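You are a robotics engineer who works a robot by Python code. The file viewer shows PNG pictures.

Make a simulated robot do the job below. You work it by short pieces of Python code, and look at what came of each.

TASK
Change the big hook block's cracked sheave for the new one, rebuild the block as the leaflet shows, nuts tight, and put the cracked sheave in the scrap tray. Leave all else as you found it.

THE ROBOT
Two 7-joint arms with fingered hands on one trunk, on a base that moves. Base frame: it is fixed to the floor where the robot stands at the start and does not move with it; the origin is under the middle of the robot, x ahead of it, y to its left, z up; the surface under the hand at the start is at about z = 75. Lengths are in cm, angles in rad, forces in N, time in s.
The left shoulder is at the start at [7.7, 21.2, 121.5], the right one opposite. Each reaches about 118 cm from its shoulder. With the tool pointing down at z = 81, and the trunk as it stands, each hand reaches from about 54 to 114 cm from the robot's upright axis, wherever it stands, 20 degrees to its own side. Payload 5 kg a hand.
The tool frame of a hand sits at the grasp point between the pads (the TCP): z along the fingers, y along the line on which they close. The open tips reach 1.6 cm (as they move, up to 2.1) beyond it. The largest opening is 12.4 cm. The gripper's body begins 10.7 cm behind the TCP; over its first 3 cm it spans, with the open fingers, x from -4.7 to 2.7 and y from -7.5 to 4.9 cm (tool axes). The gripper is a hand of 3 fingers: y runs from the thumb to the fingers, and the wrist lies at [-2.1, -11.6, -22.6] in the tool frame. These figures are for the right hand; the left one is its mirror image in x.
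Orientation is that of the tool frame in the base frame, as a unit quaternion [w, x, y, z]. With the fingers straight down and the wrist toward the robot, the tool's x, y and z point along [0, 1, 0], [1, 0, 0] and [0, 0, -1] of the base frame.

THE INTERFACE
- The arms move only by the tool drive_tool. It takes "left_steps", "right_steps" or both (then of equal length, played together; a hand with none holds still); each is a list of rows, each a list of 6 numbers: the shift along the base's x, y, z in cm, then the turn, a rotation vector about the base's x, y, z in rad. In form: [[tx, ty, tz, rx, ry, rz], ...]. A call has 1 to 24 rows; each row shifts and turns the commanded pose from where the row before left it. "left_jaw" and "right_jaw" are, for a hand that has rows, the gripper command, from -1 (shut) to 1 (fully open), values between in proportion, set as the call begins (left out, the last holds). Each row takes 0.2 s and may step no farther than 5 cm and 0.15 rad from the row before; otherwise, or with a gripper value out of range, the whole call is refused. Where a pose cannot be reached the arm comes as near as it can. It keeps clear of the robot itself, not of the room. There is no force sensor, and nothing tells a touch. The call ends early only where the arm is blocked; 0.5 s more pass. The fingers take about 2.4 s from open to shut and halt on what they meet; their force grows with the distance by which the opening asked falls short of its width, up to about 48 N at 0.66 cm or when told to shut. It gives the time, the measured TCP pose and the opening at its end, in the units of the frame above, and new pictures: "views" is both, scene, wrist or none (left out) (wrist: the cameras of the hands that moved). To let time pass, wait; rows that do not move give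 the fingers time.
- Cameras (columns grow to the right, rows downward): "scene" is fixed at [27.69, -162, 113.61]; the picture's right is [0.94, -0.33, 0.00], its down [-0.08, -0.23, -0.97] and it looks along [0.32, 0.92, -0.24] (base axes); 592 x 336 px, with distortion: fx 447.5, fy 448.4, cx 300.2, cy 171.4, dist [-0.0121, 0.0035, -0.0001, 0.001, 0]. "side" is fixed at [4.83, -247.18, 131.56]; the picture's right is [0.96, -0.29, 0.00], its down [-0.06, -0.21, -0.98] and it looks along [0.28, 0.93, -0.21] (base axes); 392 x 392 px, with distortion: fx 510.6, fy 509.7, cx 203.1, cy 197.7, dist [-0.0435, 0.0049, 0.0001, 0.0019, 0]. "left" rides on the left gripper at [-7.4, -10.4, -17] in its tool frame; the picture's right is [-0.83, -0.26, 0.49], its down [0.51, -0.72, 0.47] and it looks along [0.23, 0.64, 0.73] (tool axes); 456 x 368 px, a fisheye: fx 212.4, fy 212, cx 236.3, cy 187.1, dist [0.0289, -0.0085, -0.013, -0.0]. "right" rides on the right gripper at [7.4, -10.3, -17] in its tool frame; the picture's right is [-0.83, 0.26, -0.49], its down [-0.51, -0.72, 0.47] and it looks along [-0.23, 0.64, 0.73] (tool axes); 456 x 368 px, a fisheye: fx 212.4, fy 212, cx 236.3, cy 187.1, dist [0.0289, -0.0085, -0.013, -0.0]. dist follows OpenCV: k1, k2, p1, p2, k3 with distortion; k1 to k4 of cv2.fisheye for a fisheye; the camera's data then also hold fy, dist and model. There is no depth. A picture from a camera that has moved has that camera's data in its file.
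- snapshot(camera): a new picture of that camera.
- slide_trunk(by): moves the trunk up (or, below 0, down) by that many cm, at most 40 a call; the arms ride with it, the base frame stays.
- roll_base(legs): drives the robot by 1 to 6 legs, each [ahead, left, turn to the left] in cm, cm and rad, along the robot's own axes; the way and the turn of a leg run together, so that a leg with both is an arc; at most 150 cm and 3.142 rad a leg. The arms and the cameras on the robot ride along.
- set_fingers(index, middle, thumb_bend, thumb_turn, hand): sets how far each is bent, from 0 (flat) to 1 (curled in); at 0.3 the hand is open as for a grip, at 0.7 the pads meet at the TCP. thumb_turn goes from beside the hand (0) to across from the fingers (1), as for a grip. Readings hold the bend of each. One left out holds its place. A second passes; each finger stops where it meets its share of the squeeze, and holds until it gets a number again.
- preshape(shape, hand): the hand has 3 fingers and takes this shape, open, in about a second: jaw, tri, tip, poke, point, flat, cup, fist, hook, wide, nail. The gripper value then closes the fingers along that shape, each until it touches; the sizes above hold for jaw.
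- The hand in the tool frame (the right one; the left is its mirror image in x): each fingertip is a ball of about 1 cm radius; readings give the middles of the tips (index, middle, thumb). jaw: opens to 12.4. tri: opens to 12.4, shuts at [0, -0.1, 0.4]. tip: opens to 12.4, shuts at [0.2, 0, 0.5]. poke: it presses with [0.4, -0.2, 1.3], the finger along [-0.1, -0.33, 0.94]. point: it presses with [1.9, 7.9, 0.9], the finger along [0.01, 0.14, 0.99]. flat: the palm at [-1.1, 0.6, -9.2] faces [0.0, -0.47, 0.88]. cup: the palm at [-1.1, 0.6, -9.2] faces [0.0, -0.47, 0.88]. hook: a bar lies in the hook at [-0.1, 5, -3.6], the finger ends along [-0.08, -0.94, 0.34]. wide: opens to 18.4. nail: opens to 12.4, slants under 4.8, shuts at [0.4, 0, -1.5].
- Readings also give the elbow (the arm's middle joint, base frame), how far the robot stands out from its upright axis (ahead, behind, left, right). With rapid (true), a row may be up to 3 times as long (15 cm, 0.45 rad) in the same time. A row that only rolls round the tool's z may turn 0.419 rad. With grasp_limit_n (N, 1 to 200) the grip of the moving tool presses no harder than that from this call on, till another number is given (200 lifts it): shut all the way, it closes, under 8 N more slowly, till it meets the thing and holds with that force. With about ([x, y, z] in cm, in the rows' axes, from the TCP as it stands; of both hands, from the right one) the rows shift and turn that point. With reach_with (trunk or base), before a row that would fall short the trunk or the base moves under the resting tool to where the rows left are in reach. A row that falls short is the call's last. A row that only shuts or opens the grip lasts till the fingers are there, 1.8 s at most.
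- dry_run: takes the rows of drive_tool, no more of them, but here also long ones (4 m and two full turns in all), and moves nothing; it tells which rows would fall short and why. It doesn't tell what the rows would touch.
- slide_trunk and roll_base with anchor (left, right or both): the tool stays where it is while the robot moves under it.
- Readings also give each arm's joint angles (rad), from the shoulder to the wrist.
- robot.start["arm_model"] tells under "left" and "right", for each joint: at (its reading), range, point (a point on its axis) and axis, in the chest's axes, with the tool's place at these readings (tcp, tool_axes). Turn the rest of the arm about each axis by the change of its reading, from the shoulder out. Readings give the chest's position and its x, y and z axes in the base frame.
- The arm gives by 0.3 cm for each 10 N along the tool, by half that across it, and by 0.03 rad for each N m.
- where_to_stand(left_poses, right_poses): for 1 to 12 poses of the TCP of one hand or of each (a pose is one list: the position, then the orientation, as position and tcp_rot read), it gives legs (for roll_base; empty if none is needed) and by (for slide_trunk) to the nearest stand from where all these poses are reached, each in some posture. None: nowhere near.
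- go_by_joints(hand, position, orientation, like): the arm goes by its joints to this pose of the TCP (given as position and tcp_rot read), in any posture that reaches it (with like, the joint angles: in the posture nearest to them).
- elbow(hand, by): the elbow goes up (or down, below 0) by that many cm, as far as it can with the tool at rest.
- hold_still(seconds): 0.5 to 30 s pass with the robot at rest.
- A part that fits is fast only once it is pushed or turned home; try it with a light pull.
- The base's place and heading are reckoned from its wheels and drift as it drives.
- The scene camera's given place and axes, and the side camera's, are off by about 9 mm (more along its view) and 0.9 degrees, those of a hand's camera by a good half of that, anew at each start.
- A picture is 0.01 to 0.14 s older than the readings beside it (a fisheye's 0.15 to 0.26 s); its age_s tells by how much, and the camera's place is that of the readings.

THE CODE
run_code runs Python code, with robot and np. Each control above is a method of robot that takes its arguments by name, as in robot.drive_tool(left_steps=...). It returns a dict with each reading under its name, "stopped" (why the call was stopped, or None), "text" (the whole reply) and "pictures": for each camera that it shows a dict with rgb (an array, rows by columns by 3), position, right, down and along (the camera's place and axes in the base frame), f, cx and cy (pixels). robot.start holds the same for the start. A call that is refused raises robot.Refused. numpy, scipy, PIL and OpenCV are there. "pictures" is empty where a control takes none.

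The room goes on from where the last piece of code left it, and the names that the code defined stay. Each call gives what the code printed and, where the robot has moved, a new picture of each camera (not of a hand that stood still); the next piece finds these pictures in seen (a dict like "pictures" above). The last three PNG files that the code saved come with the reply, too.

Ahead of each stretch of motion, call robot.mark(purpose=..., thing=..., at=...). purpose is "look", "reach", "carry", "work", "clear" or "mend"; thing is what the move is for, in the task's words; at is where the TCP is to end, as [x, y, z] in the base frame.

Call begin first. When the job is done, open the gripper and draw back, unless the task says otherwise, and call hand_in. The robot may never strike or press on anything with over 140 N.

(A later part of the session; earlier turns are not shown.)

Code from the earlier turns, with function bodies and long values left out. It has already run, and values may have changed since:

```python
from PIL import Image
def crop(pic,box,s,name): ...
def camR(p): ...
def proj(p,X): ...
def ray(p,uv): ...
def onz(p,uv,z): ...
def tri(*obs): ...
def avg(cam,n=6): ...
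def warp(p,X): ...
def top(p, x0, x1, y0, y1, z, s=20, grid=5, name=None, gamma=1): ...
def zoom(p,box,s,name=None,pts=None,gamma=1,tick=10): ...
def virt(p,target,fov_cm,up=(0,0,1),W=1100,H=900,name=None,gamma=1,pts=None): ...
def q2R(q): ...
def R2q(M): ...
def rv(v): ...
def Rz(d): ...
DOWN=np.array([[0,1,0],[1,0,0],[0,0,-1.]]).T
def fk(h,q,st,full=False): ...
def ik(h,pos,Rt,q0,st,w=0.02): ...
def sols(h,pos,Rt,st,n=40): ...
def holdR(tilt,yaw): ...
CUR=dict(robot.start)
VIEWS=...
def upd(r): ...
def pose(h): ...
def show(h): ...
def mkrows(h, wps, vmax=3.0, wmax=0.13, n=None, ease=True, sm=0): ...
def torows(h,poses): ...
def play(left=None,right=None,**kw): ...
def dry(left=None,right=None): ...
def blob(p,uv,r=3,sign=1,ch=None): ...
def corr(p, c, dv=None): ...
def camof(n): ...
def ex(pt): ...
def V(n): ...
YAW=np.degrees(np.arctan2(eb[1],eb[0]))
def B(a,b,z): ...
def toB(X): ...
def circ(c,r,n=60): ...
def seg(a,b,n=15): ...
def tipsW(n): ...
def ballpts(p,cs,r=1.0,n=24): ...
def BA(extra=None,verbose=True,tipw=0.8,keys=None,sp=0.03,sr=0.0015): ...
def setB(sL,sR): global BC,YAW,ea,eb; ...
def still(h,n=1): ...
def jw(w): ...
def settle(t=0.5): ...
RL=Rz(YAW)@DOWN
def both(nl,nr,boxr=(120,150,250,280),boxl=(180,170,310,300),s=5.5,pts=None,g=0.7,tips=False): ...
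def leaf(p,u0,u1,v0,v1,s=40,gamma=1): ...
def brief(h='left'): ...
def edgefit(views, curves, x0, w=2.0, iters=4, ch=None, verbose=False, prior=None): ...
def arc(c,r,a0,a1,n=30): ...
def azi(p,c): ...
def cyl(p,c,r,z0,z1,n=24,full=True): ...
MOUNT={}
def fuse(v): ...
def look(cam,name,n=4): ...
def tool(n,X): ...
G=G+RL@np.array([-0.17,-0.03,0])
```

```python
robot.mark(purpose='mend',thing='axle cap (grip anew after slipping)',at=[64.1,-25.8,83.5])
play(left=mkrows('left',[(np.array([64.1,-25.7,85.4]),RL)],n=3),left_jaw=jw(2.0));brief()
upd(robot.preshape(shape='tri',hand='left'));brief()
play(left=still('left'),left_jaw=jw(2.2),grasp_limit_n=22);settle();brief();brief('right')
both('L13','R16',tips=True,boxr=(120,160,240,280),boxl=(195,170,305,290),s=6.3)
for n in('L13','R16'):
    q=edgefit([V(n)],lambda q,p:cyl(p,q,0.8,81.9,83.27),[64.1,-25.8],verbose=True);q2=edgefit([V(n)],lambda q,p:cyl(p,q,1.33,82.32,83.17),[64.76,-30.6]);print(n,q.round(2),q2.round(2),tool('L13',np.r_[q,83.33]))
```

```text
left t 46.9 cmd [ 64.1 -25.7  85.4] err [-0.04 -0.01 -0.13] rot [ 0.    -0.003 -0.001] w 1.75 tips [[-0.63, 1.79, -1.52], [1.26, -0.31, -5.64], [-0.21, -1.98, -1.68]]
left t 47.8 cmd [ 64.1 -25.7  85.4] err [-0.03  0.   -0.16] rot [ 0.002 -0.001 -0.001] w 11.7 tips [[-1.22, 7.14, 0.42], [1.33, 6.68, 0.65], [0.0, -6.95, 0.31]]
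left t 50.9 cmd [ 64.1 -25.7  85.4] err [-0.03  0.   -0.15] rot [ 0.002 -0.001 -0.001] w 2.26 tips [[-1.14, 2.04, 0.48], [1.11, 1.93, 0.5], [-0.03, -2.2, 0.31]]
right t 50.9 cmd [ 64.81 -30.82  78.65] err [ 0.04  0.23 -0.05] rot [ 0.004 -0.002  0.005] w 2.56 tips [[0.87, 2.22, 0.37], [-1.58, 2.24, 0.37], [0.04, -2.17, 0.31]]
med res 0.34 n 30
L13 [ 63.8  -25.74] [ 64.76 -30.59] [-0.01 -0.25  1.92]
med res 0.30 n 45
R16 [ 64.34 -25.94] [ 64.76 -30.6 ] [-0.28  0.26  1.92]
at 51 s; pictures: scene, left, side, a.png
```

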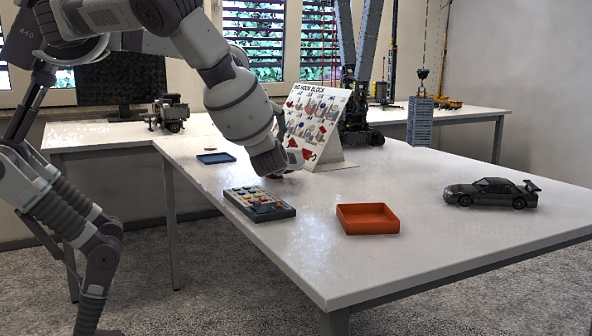

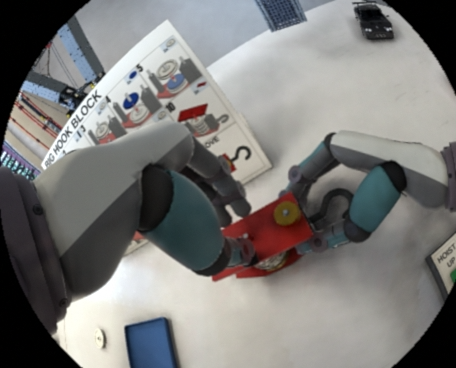

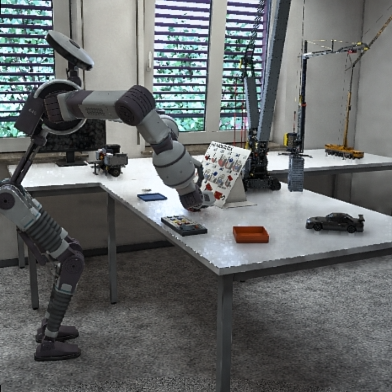

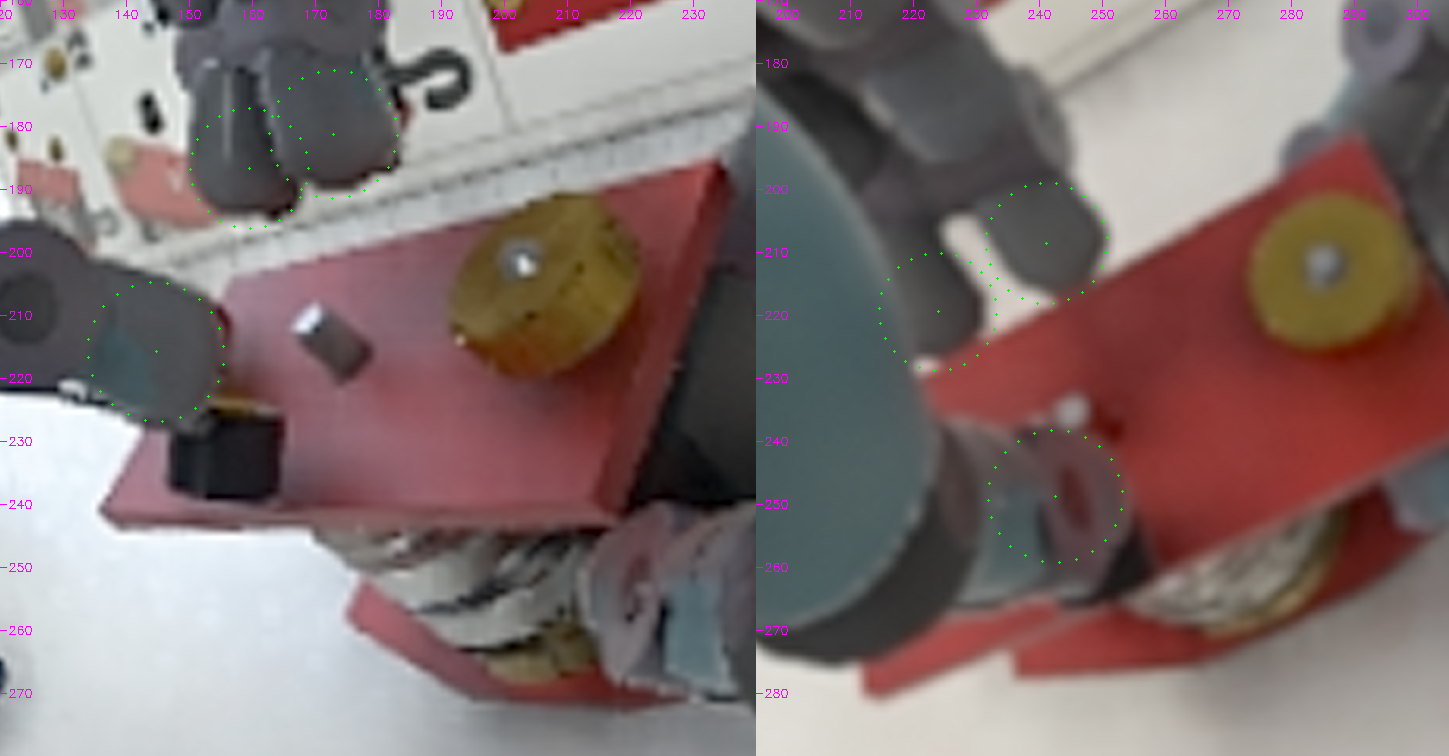

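```python
look('right','R16',10);look('left','L13',10)
r=V('R16');l=V('L13')
Image.fromarray(np.hstack([zoom(r,(140,205,180,248),18,gamma=0.4),zoom(l,(232,230,272,273),18,gamma=0.4)])).save('a.png')
for uv in[(147.5,232),(156,232),(164,232)]: print(uv,onz(r,uv,82.65).round(2),toB(onz(r,uv,82.65)))
print(tri((r,(169,211.3)),(l,(245.3,235.2))))
```

```text
(147.5, 232) [ 61.41 -23.46  82.65] [-2.64 -2.34 82.65]
(156, 232) [ 61.57 -25.17  82.65] [-0.93 -2.42 82.65]
(164, 232) [ 61.71 -26.6   82.65] [ 0.5  -2.5  82.65]
(array([ 64.01, -25.66,  82.91]), [[0.1, -0.4], [0.1, 0.4]])
at 51 s; pictures: a.png
```

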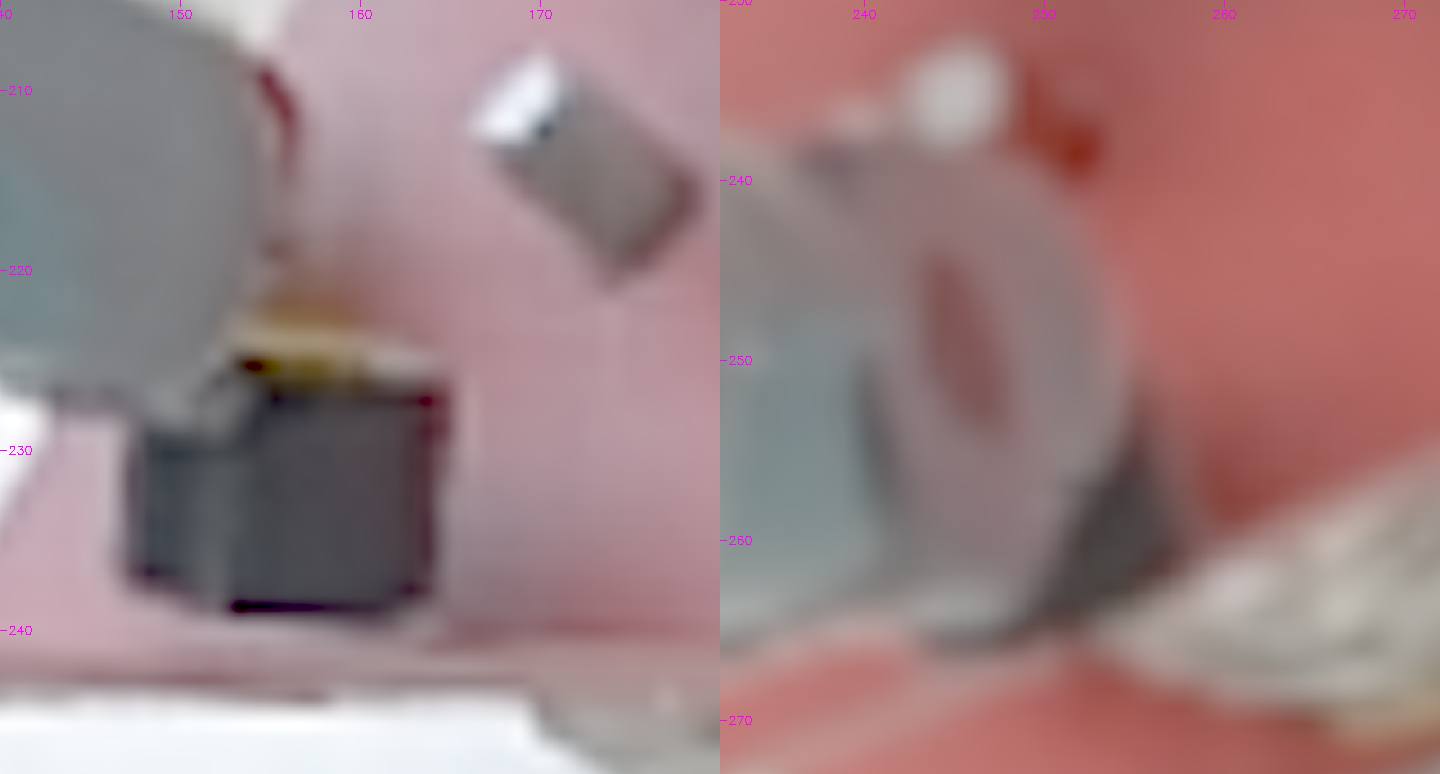

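```python
robot.mark(purpose='mend',thing='axle cap (pick up from the plate)',at=[61.6,-25.2,82])
RC=Rz(YAW-90)@DOWN
play(left=mkrows('left',[(np.array([63.9,-25.6,87.0]),Rz(YAW-8)@DOWN),(np.array([62.5,-25.2,87.2]),RC)],wmax=0.14),left_jaw=jw(4.5));settle();show('left')
both('L14','R17',boxr=(130,190,200,260),boxl=(220,200,290,270),s=10,g=0.45)
```

```text
left t 54.4 pos [ 62.53 -25.28  87.19] err [ 0.03 -0.08 -0.01] rot err [-0.002  0.004 -0.002] w 4.4 tips [[-1.2, 3.17, 0.53], [1.23, 3.18, 0.5], [-0.07, -3.33, 0.3]] bend [0.56, 0.56, 0.57, 1.0] elbow [54.95, 29.19, 119.64] q [2.046, 0.239, -1.784, 1.695, 1.477, -0.709, 0.059]
at 54 s; pictures: scene, left, side, a.png
```

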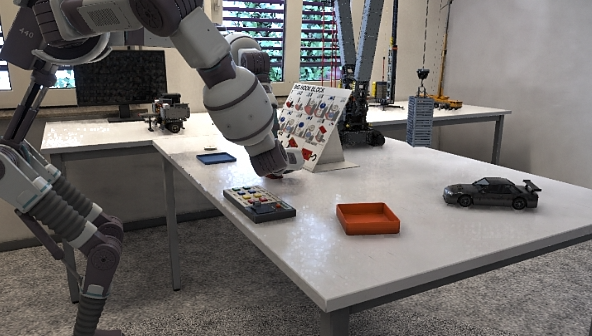

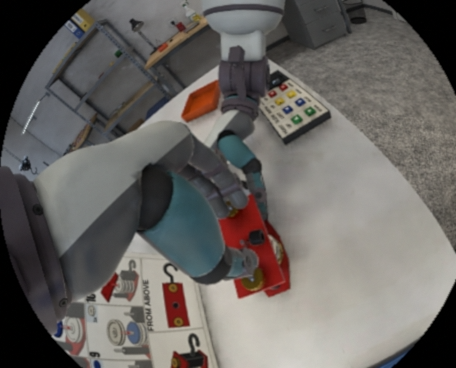

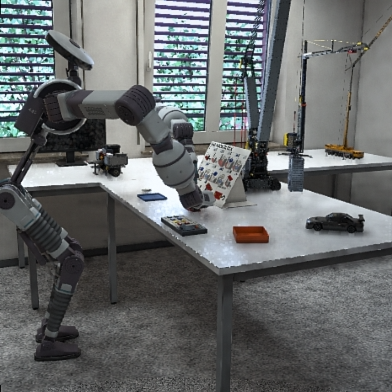

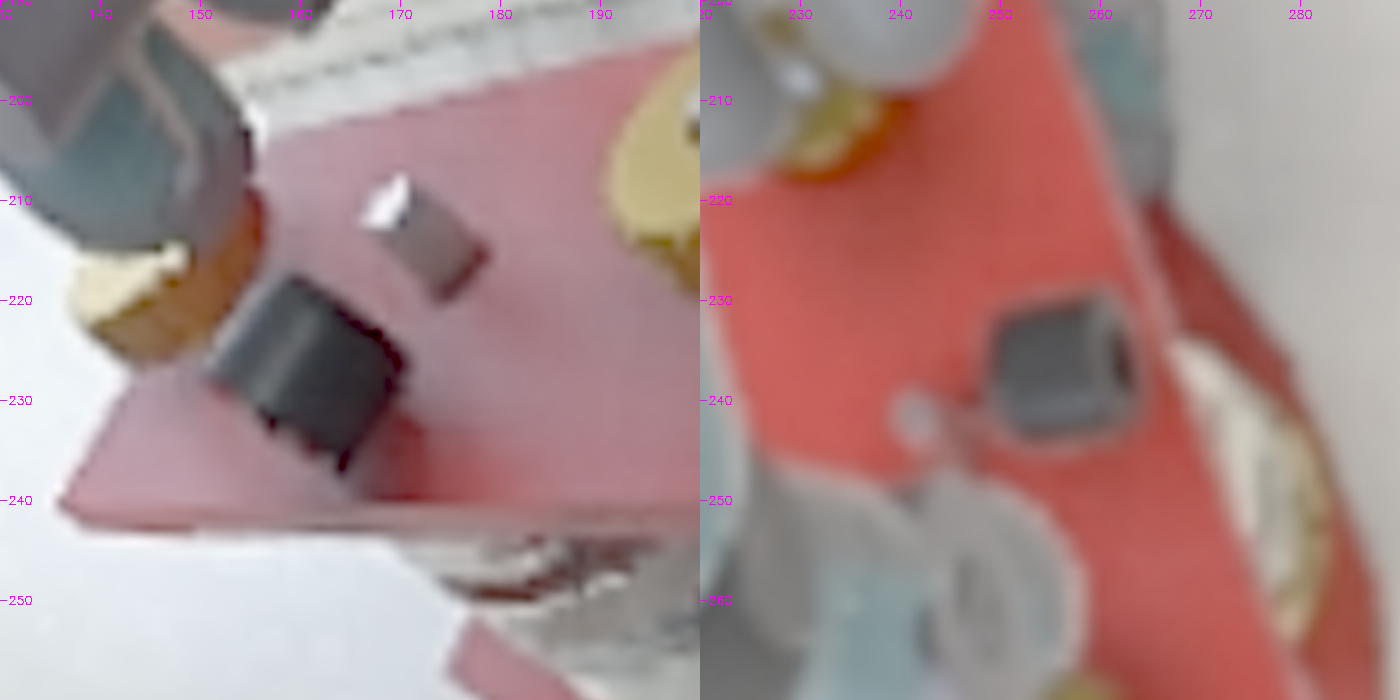

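```python
def lying(p,c,az,r=0.8,h=1.4,n=20,ends=True):
    ax=np.array([np.cos(az),np.sin(az),0]);u=np.array([-ax[1],ax[0],0]);w=np.array([0,0,1.]);c=np.asarray(c,float)
    d=np.asarray(p['position'])-c;a0=np.arctan2(d@w,d@u);s=np.sign(d@ax)
    def ar(e,a,b): t=np.linspace(a0+a,a0+b,n);return c+e*h/2*ax+r*(np.outer(np.cos(t),u)+np.outer(np.sin(t),w))
    out=[ar(-s,-1.4,1.4),ar(s,1.7,4.6)]
    for k in(1.53,-1.53):
        q=c+r*(np.cos(a0+k)*u+np.sin(a0+k)*w);out.append(seg(q-0.4*h*ax,q+0.4*h*ax,10))
    return out
def fitlying(names,x0):
    x=edgefit([V(n) for n in names],lambda x,p:lying(p,x[:3],x[3]),x0,verbose=True);return x
X,e=tri((V('L14'),(256,237)),(V('R17'),(161,227.3)));print(X,e,toB(X))
x=fitlying(['L14','R17'],np.r_[X,np.radians(-10)]);print(x.round(2),np.degrees(x[3]),toB(x[:3]))
settle(1.0);look('left','L15');look('right','R18')
x2=fitlying(['L15','R18'],x);print(x2.round(2),np.degrees(x2[3]),toB(x2[:3]))
r=V('R18');l=V('L15')
Image.fromarray(np.hstack([zoom(r,(140,205,185,248),16,gamma=0.45,pts=np.vstack(lying(r,x2[:3],x2[3]))),zoom(l,(235,215,280,258),16,gamma=0.45,pts=np.vstack(lying(l,x2[:3],x2[3])))])).save('a.png')
```

```text
[ 62.17 -25.58  82.69] [[0.3, -0.0], [0.1, -0.3]] [-0.43 -1.89 82.69]
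med res 0.25 n 111
[ 62.14 -25.59  82.64  -0.18] -10.300469971576259 [-0.43 -1.92 82.64]
med res 0.25 n 111
[ 62.16 -25.59  82.64  -0.19] -11.053191318250102 [-0.43 -1.9  82.64]
at 55 s; pictures: scene, side, a.png
```

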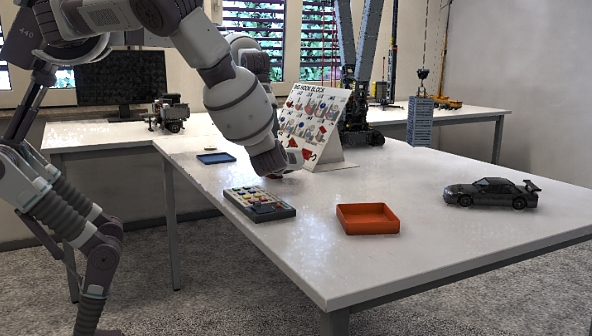

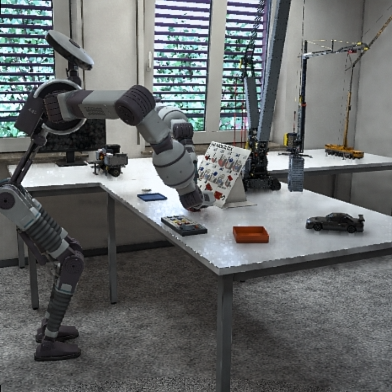

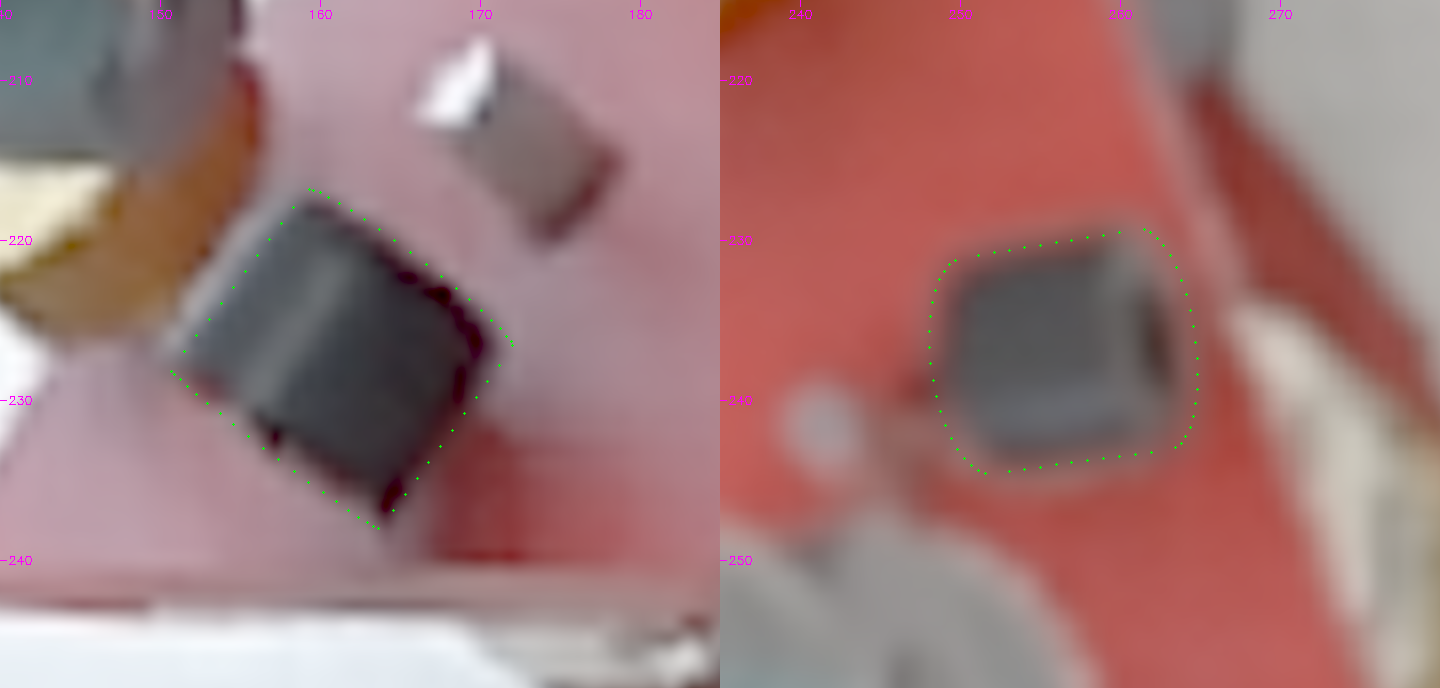

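```python
l1,r1=V('L1'),V('R1')
print('tray FL',tri((l1,(151.7,325)),(r1,(42,189.7))),'FR',tri((l1,(194,314.5)),(r1,(65,195.5))))
for uv in[(42,189.7),(65,195.5),(20.5,223),(41,237)]: print(onz(r1,uv,76.2).round(1))
top(V('L2'),38,72,-20,30,75.5,s=20,name='a.png')
def leanR(yaw,lean): # yaw about vertical, then lean about tool y; lean>0 lifts tool +x
    return Rz(yaw)@DOWN@rv([0,np.radians(lean),0])
print(leanR(-101,50).round(2),leanR(-101,-20).round(2))
q=np.array(CUR['left_joint angles'])
qp,e=ik('left',np.array([62.2,-25.6,81.5]),leanR(-101,-20),q,CUR,w=0.2);print(qp.round(2),e,fk('left',qp,CUR,True)[2][3:6].round(0))
for yw in(-101,-130,-160):
  for P_ in([53,-1,75.5],[58,-10,75.5]):
    qq,e=ik('left',np.array(P_),leanR(yw,50),qp,CUR,w=0.2);print(yw,P_,qq.round(2),round(e,2),fk('left',qq,CUR,True)[2][3:6].round(0).tolist())
```

```text
tray FL (array([55.28,  7.11, 76.3 ]), [[0.1, -0.2], [-0.1, 0.1]]) FR (array([56.94, -6.16, 77.05]), [[0.1, -0.2], [-0.1, 0.1]])
[55.3  7.3 76.2]
[57.3 -4.8 76.2]
[43.7  5.7 76.2]
[45.3 -7.2 76.2]
[[ 0.63 -0.19  0.75]
 [-0.12 -0.98 -0.15]
 [ 0.77  0.   -0.64]] [[ 0.92 -0.19 -0.34]
 [-0.18 -0.98  0.07]
 [-0.34  0.   -0.94]]
[ 1.77  0.11 -1.55  1.26  1.96 -1.14 -0.66] 0.004686693918235051 [[ 53.  23. 107.]
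 [ 62.  11. 105.]
 [ 74. -16. 102.]]
-101 [53, -1, 75.5] [ 0.9   0.83 -1.09  2.29  0.36 -0.68 -0.68] 0.01 [[23.0, 54.0, 90.0], [30.0, 42.0, 89.0], [40.0, 13.0, 92.0]]
-101 [58, -10, 75.5] [ 1.05  0.61 -1.19  2.14  0.34 -0.76 -0.63] 0.01 [[30.0, 46.0, 87.0], [36.0, 33.0, 87.0], [45.0, 4.0, 92.0]]
-130 [53, -1, 75.5] [ 1.46  0.94 -1.6   2.14  1.49 -0.36 -1.69] 0.01 [[33.0, 58.0, 104.0], [40.0, 46.0, 98.0], [48.0, 18.0, 92.0]]
-130 [58, -10, 75.5] [ 1.52  0.72 -1.6   2.    1.36 -0.38 -1.49] 0.0 [[40.0, 50.0, 101.0], [46.0, 38.0, 97.0], [53.0, 9.0, 92.0]]
-160 [53, -1, 75.5] [ 1.28  0.82 -1.24  1.91  1.97 -1.02 -2.42] 0.01 [[33.0, 54.0, 97.0], [43.0, 43.0, 94.0], [58.0, 18.0, 92.0]]
-160 [58, -10, 75.5] [ 1.34  0.61 -1.25  1.75  1.92 -1.03 -2.35] 0.01 [[39.0, 46.0, 95.0], [49.0, 35.0, 92.0], [63.0, 9.0, 92.0]]
at 55 s; pictures: a.png
```

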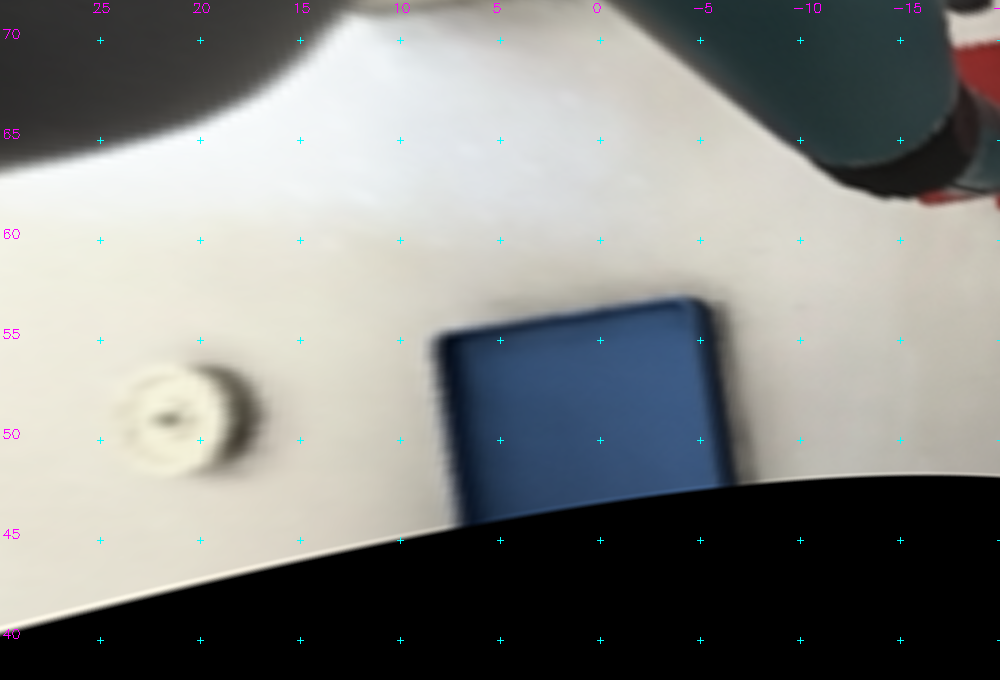

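```python
for nl_,nr_,ul,ur in[('L8','R11',(246.2,264),(113.3,222.3)),('L9','R12',(246.3,263.3),(143.7,247)),('L10','R13',(245,259.5),(145.5,241)),('L11','R14',(243.5,257),(139,233))]:
    X,e=tri((V(nl_),ul),(V(nr_),ur));print(nl_,'thumb IP',tool(nl_,X),e,VIEWS[nl_]['tips'][2])
for nr_,nl_,ur in[('R12','L9',(189,183)),('R14','L11',(181.5,176.5))]:
    p=V(nr_);v=VIEWS[nl_];r_=ray(p,ur);xn=v['tR'][:,0];t=((v['tp']+xn*(v['tips'][0][0]-0.9)-p['position'])@xn)/(r_@xn);print('index DIP',tool(nl_,p['position']+t*r_),v['tips'][0])
for nr_,nl_,ur in[('R12','L9',(150.5,194.5))]:
    p=V(nr_);v=VIEWS[nl_];r_=ray(p,ur);xn=v['tR'][:,0];t=((v['tp']+xn*(0.4)-p['position'])@xn)/(r_@xn);print('middle DIP',tool(nl_,p['position']+t*r_),v['tips'][1])
zoom(V('R11'),(80,130,200,250),9,'a.png',gamma=0.5)
```

```text
L8 thumb IP [-1.14 -4.86 -2.57] [[0.1, 0.4], [0.2, -0.4]] [-0.27, -2.21, -1.55]
L9 thumb IP [-1.21 -4.89 -2.67] [[0.3, 0.9], [0.2, -0.8]] [-0.27, -2.21, -1.55]
L10 thumb IP [-1.14 -4.41 -2.53] [[-0.1, -0.3], [-0.1, 0.3]] [-0.19, -1.71, -1.42]
L11 thumb IP [-1.04 -4.2  -2.44] [[0.1, 0.6], [0.2, -0.5]] [-0.29, -1.57, -1.38]
index DIP [-1.43  3.45 -1.71] [-0.53, 2.28, -1.4]
index DIP [-1.39  3.14 -1.72] [-0.49, 1.42, -1.08]
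middle DIP [ 0.4   0.27 -3.97] [1.35, -0.38, -5.7]
at 55 s; pictures: a.png
```

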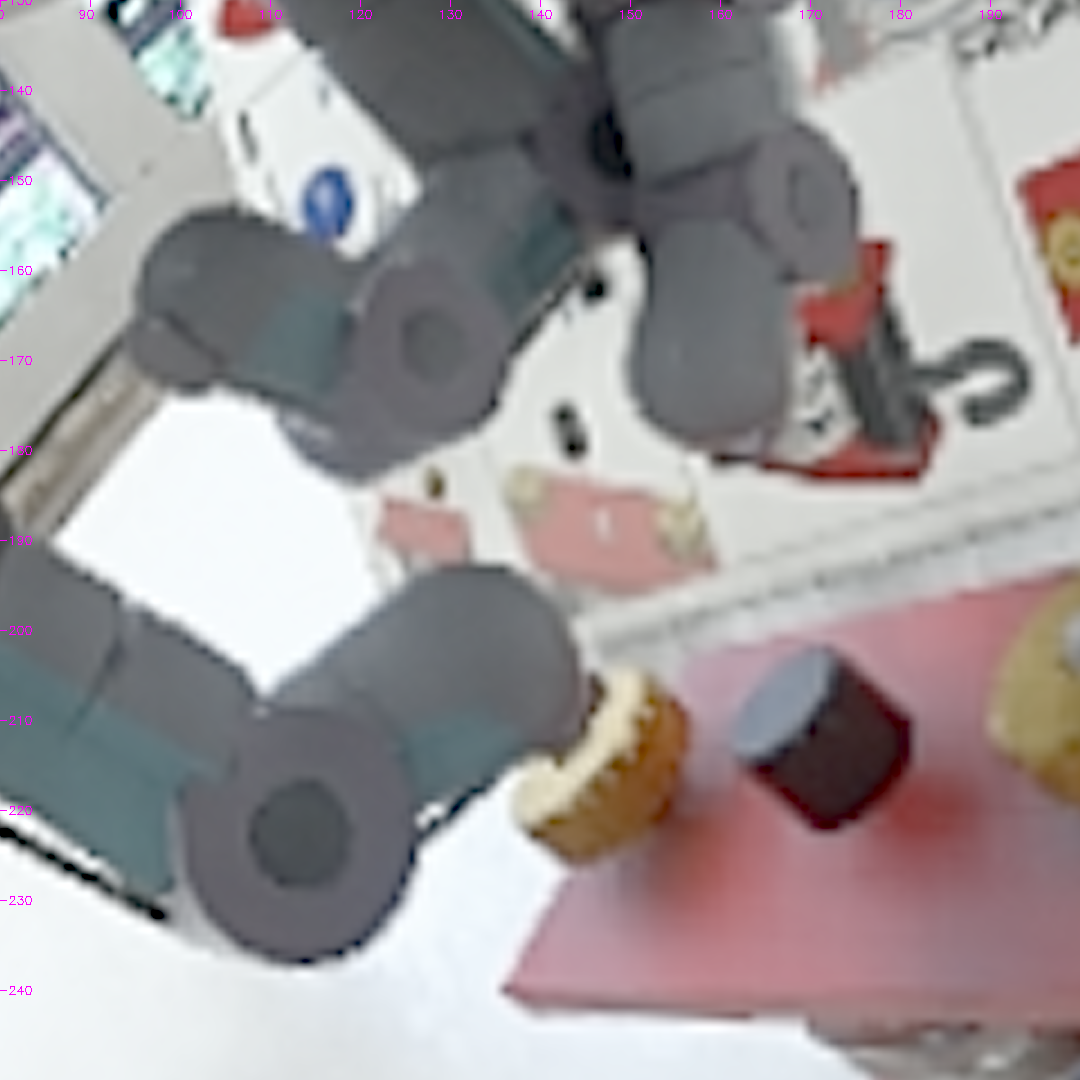

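```python
capx=x2.copy();T=np.array([np.cos(capx[3]),np.sin(capx[3]),0]);CY=np.degrees(capx[3])-90
RP=Rz(CY)@DOWN
GP=np.r_[(capx[:3]+0.1*T)[:2],83.5]-RP@np.array([-0.14,0.0,0])
robot.mark(purpose='mend',thing='axle cap (pick up from the plate)',at=GP.round(1).tolist())
upd(robot.preshape(shape='tip',hand='left'))
play(left=mkrows('left',[(GP+[0,0,2.6],RP)],n=8),left_jaw=jw(2.15),grasp_limit_n=20);settle();brief()
both('L16','R19',boxr=(110,170,210,260),boxl=(195,180,285,270),s=7.5,g=0.55,tips=True)
x3=fitlying(['L16','R19'],capx);print(x3.round(2),np.degrees(x3[3]),tool('L16',x3[:3]))
```

```text
left t 58.9 cmd [ 62.4  -25.64  86.1 ] err [-0.07  0.02 -0.08] rot [-0.004 -0.002  0.005] w 2.85 tips [[-0.25, 2.73, 0.53], [1.32, -0.64, -5.92], [-0.07, -2.19, 0.22]]
med res 0.32 n 91
[ 62.07 -25.61  82.63  -0.2 ] -11.607211971414902 [-0.33  0.04  3.43]
at 59 s; pictures: scene, left, side, a.png
```

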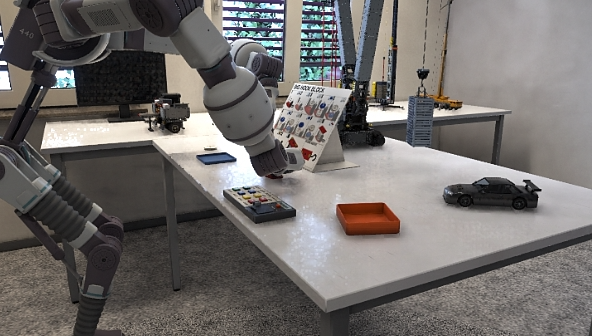

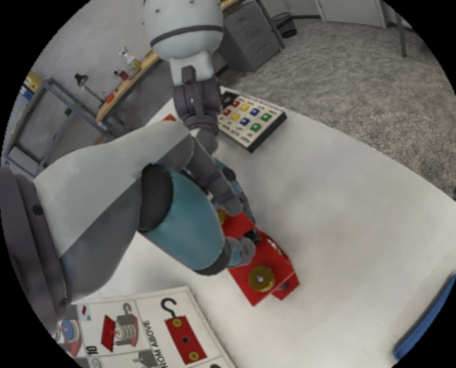

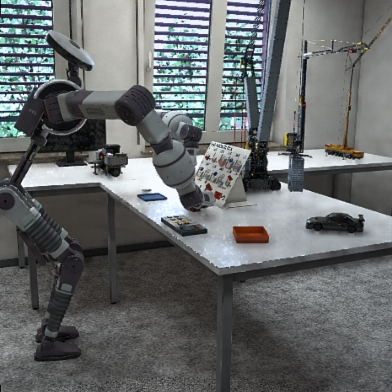

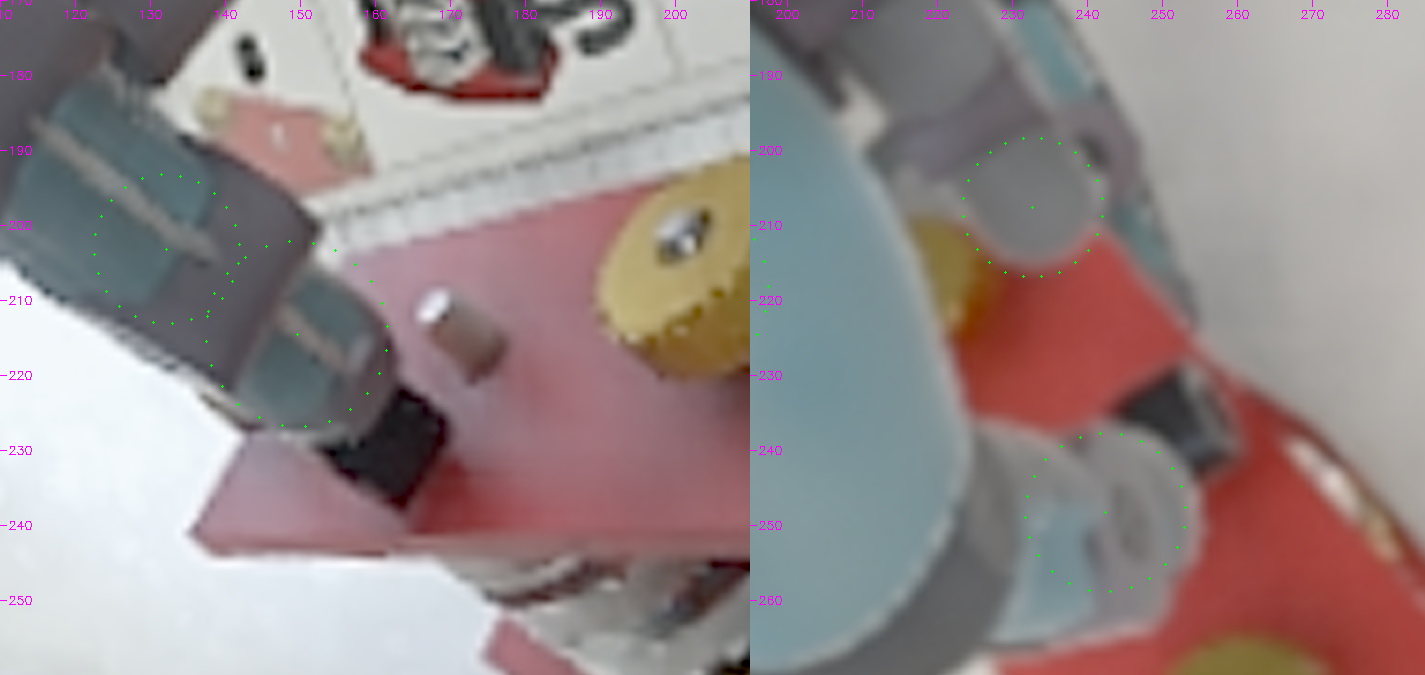

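```python
GP=GP+np.array([-0.03,0,0]);GP[2]=83.42
play(left=mkrows('left',[(GP,RP)],vmax=0.7));brief()
play(left=still('left'),left_jaw=-1,grasp_limit_n=3);settle();brief()
both('L17','R20',boxr=(120,180,210,260),boxl=(200,190,280,270),s=8.5,g=0.55,tips=True)
print(tipsW('L17').round(2))
```

```text
left t 61.1 cmd [ 62.37 -25.64  83.42] err [ 0.02 -0.01  0.08] rot [-0.004 -0.002  0.005] w 2.44 tips [[-0.34, 2.41, 0.6], [1.15, -0.5, -5.84], [-0.07, -2.19, 0.22]]
left t 63.2 cmd [ 62.37 -25.64  83.42] err [-0.04 -0.09  0.22] rot [-0.004 -0.002  0.005] w 0.01 tips [[-0.29, 1.58, 0.69], [1.35, -0.4, -6.3], [0.01, -1.56, 0.45]]
[[ 61.79 -27.21  82.9 ]
 [ 63.76 -25.55  89.89]
 [ 62.67 -24.19  83.13]]
at 63 s; pictures: scene, left, side, a.png
```

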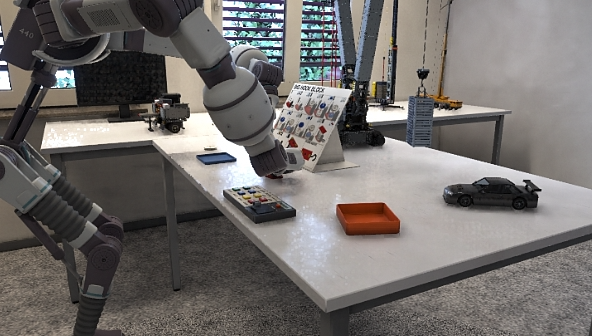

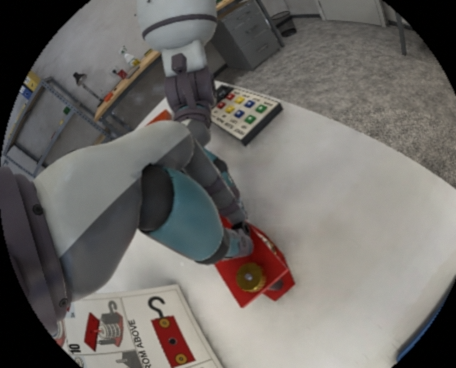

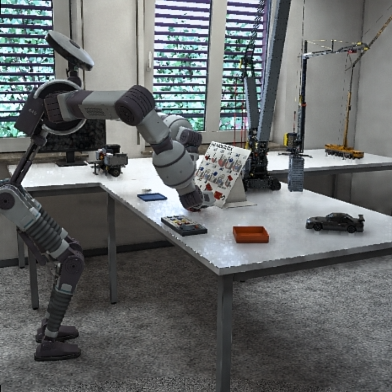

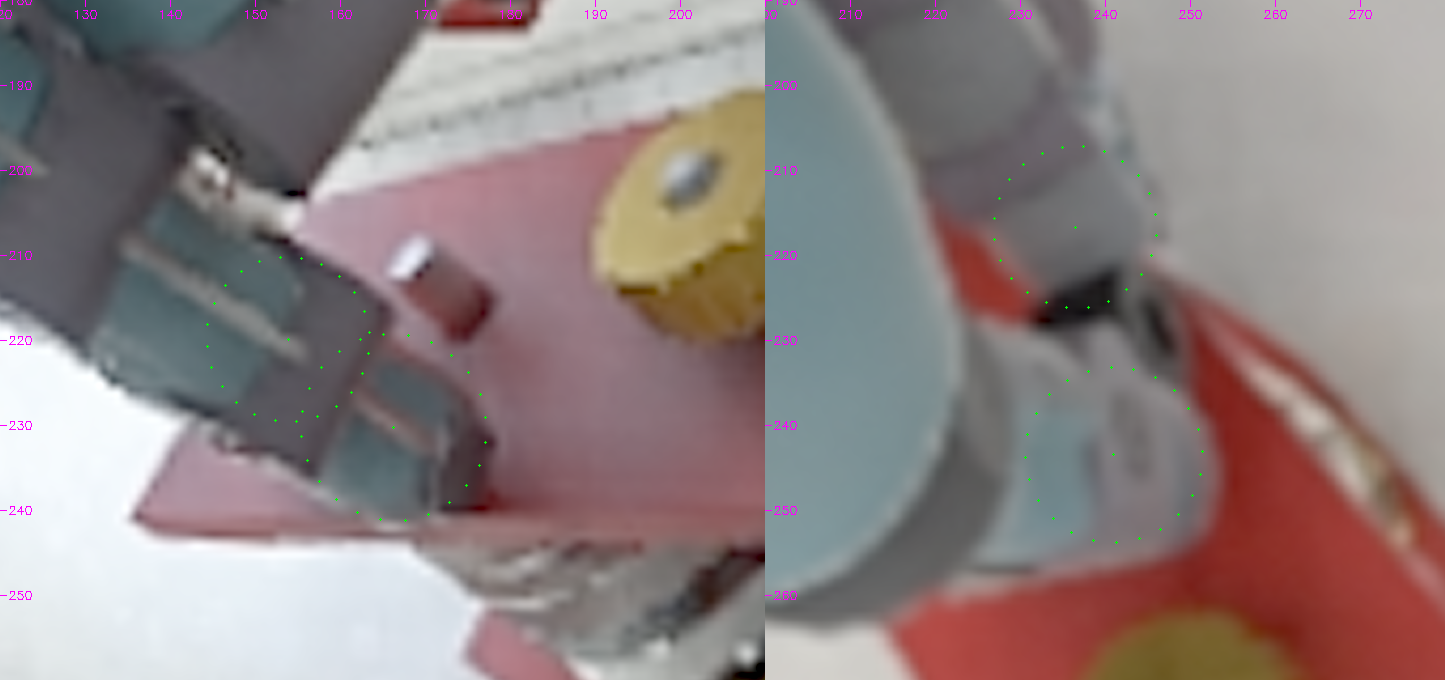

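```python
play(left=mkrows('left',[(GP+[0,0,1.1],RP)],n=2));brief()
both('L18','R21',boxr=(120,180,210,260),boxl=(200,190,280,270),s=8.5,g=0.55)
settle();brief()
look('left','L19');zoom(V('L19'),(200,190,280,270),8.5,'b.png',gamma=0.55)
```

```text
left t 63.9 cmd [ 62.37 -25.64  84.52] err [ 0.03  0.01 -0.08] rot [-0.004 -0.004  0.005] w 0.01 tips [[-0.32, 1.32, 0.75], [1.27, -0.39, -6.51], [0.16, -1.57, 0.53]]
left t 64.4 cmd [ 62.37 -25.64  84.52] err [ 0.09 -0.    0.08] rot [-0.004 -0.002  0.005] w 0.01 tips [[-0.32, 1.32, 0.75], [1.27, -0.39, -6.51], [0.16, -1.57, 0.53]]
at 64 s; pictures: scene, left, side, a.png, b.png
```

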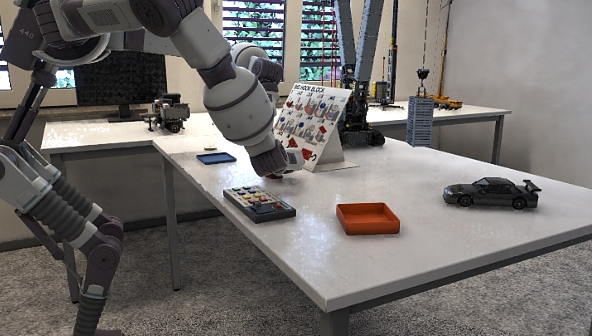

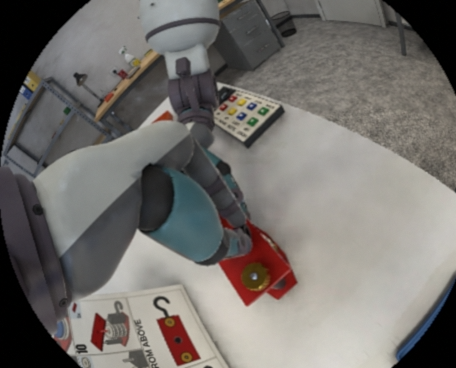

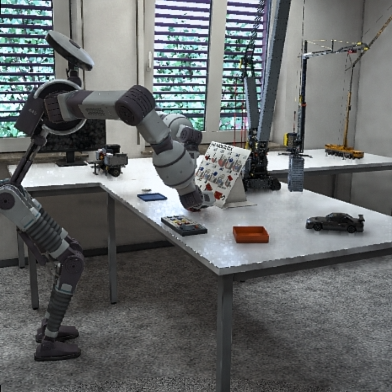

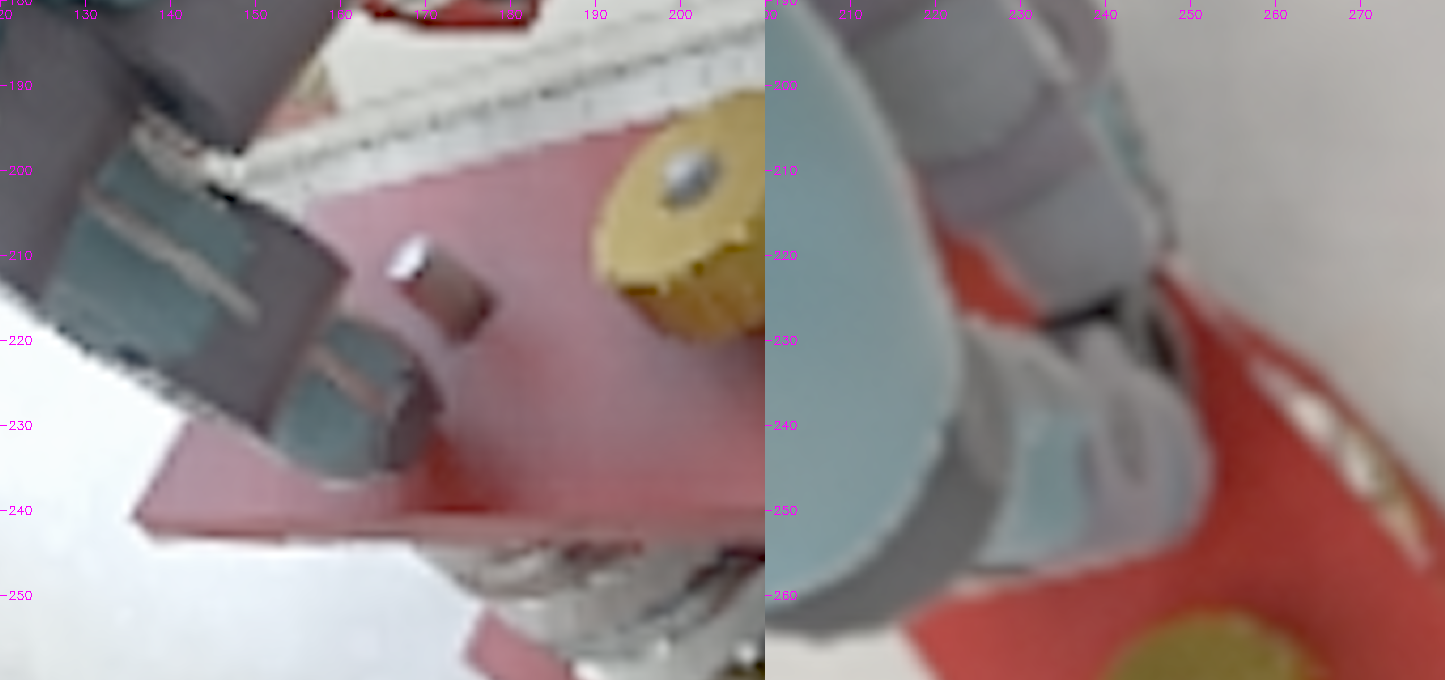

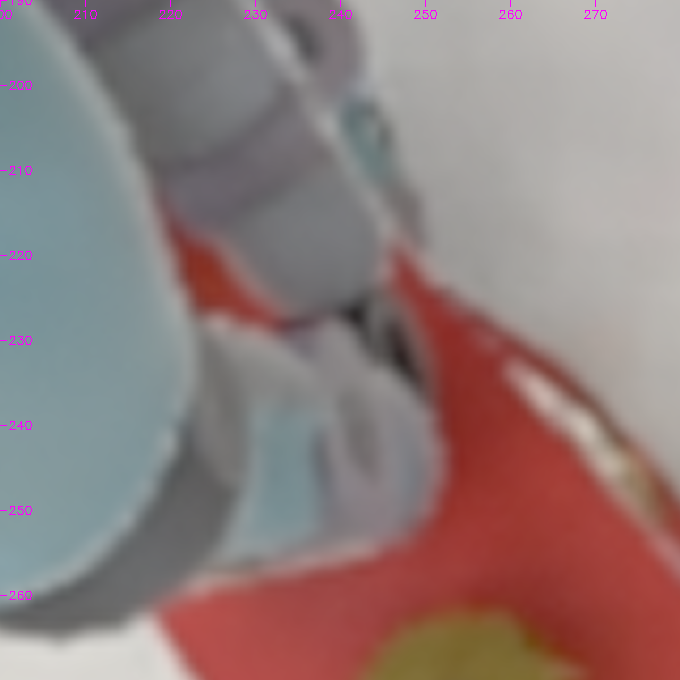

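```python
RQ=leanR(CY-8,72);PB=np.array([-0.1,-0.1,0.63])
Q=np.array([46.5,-16,76.12])-RQ@PB
wps=[(GP+[-1.5,0.5,2.0],leanR(CY,6)),(np.array([53,-19.5,84.]),leanR(CY-4,45)),(Q+[0.3,-0.2,2.6],RQ),(Q+[0,0,0.7],RQ)]
s=mkrows('left',wps,vmax=2.2,wmax=0.135,sm=1)+[(Q+[0,0,0.3],RQ),(Q,RQ)];print(len(s))
d=robot.dry_run(left_steps=torows('left',s));print(d['text'])
qq=np.array(CUR['left_joint angles'])
for p_,R_ in s: qq,e=ik('left',p_,R_,qq,CUR,w=0.2)
print(qq.round(2),fk('left',qq,CUR,True)[2][3:6].round(0),'cam',Q+RQ@MOUNT['left'][0])
```

```text
15
every row is in reach
left fingertips at the last pose, as now bent (base frame): [[46.0, -17.3, 75.9], [40.7, -13.6, 79.6], [46.9, -14.6, 76.4]]
[ 1.29  0.6  -1.8   2.24 -0.65 -0.76  0.03] [[36. 45. 91.]
 [36. 31. 87.]
 [30.  2. 85.]] cam [31.77444414 -0.08718835 74.63402598]
at 64 s; pictures: scene, side
```

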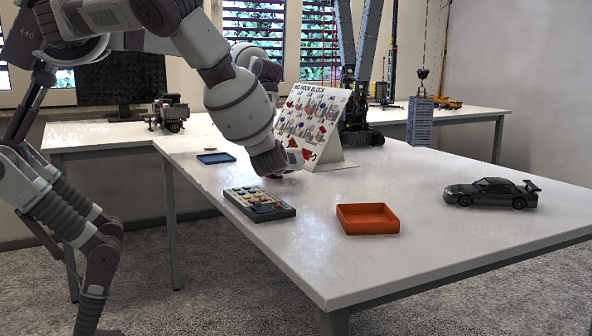

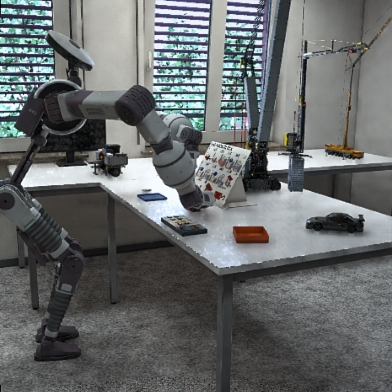

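```python
RQ=leanR(CY-4,70);Q=np.array([46.5,-16,76.2])-RQ@PB
robot.mark(purpose='carry',thing='axle cap (stand it on the table)',at=Q.round(1).tolist())
wps=[(GP+[-1.5,0.5,2.0],leanR(CY,6)),(np.array([53,-19.5,84.]),leanR(CY-2,45)),(Q+[0,0,2.2],RQ)]
play(left=mkrows('left',wps,vmax=2.2,wmax=0.135,sm=1));show('left')
jp=fk('left',CUR['left_joint angles'],CUR,True)[2];print(jp[3:6].round(0))
look('left','L20');look('right','R22')
Image.fromarray(np.hstack([zoom(V('L20'),(200,190,280,270),8.5,gamma=0.55),zoom(V('R22'),(60,240,200,368),5.313,gamma=0.7)[:680]])).save('a.png')
```

```text
left t 67.2 pos [ 45.74 -15.99  78.81] err [-0.2  -0.04  0.1 ] rot err [-0.005 -0.003 -0.   ] w 0.01 tips [[-0.33, 0.86, 0.68], [1.27, -0.39, -6.51], [0.24, -1.02, 0.39]] bend [0.68, 0.97, 0.7, 1.0] elbow [41.98, 42.54, 94.79] q [1.452, 0.529, -1.943, 2.297, -0.593, -0.977, 0.141]
[[42. 42. 95.]
 [39. 29. 91.]
 [29.  1. 88.]]
at 67 s; pictures: scene, left, side, a.png
```

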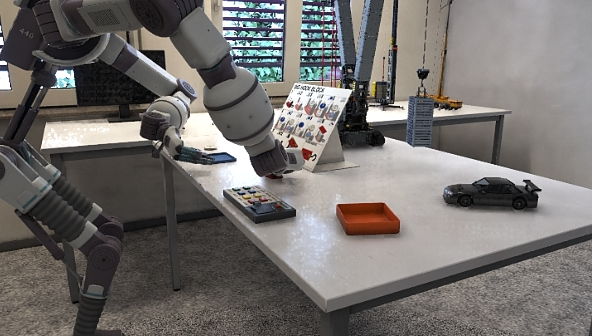

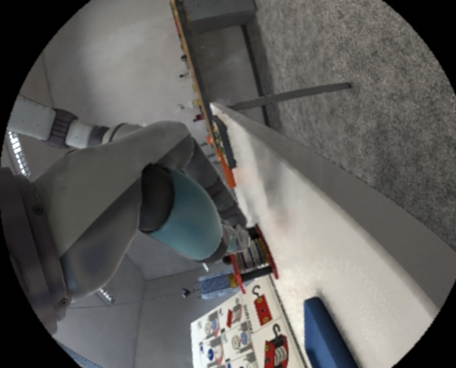

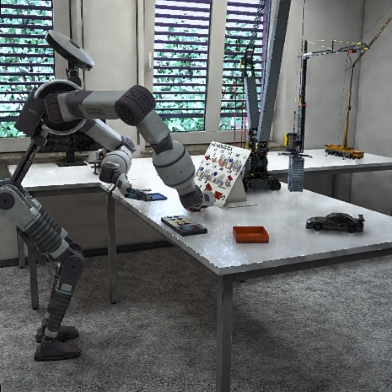

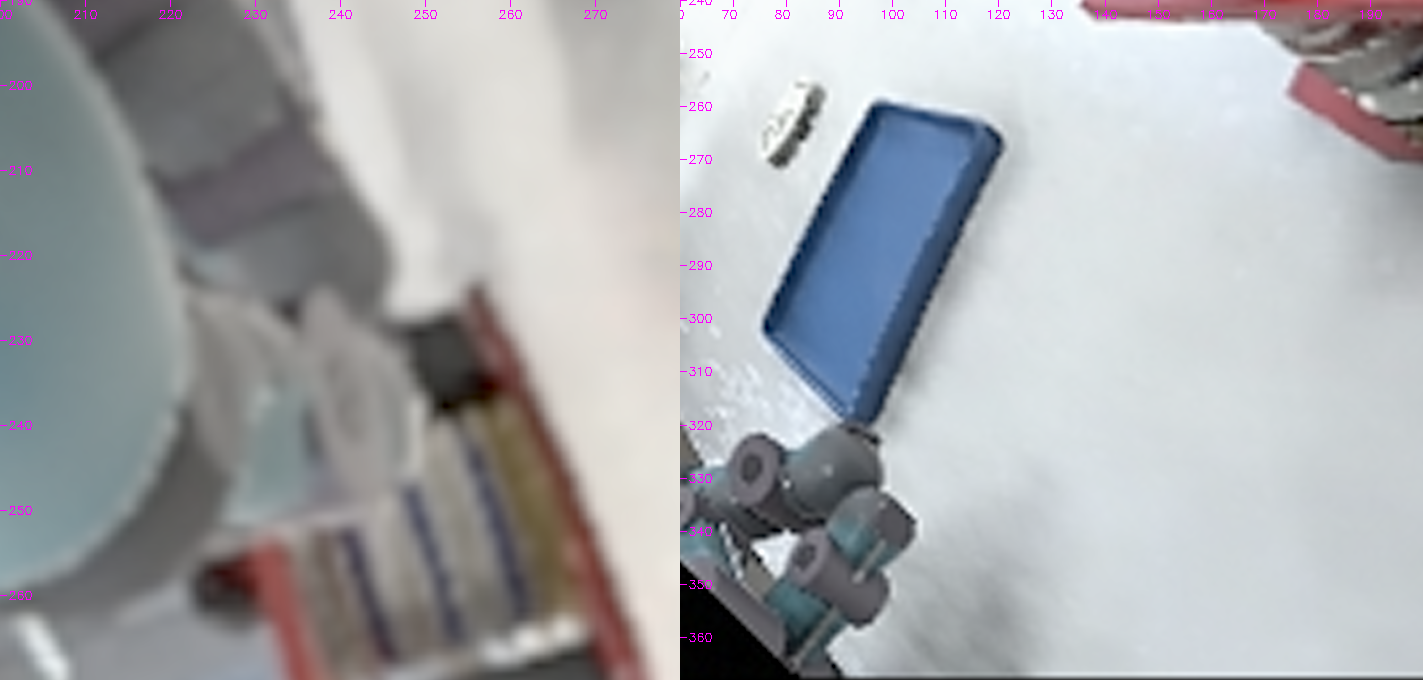

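```python
settle();look('left','L20',6);look('right','R22',6);look('scene','C3',6);look('side','D3',6)
zoom(V('R22'),(0,120,456,368),3,'a.png',gamma=0.8,tick=20)
zoom(V('L20'),(150,60,456,368),3.6,'b.png',gamma=0.8,tick=20)
zoom(V('C3'),(120,100,420,336),4.4,'c.png',tick=20)
```

```text
at 68 s; pictures: scene, side, a.png, b.png, c.png
```

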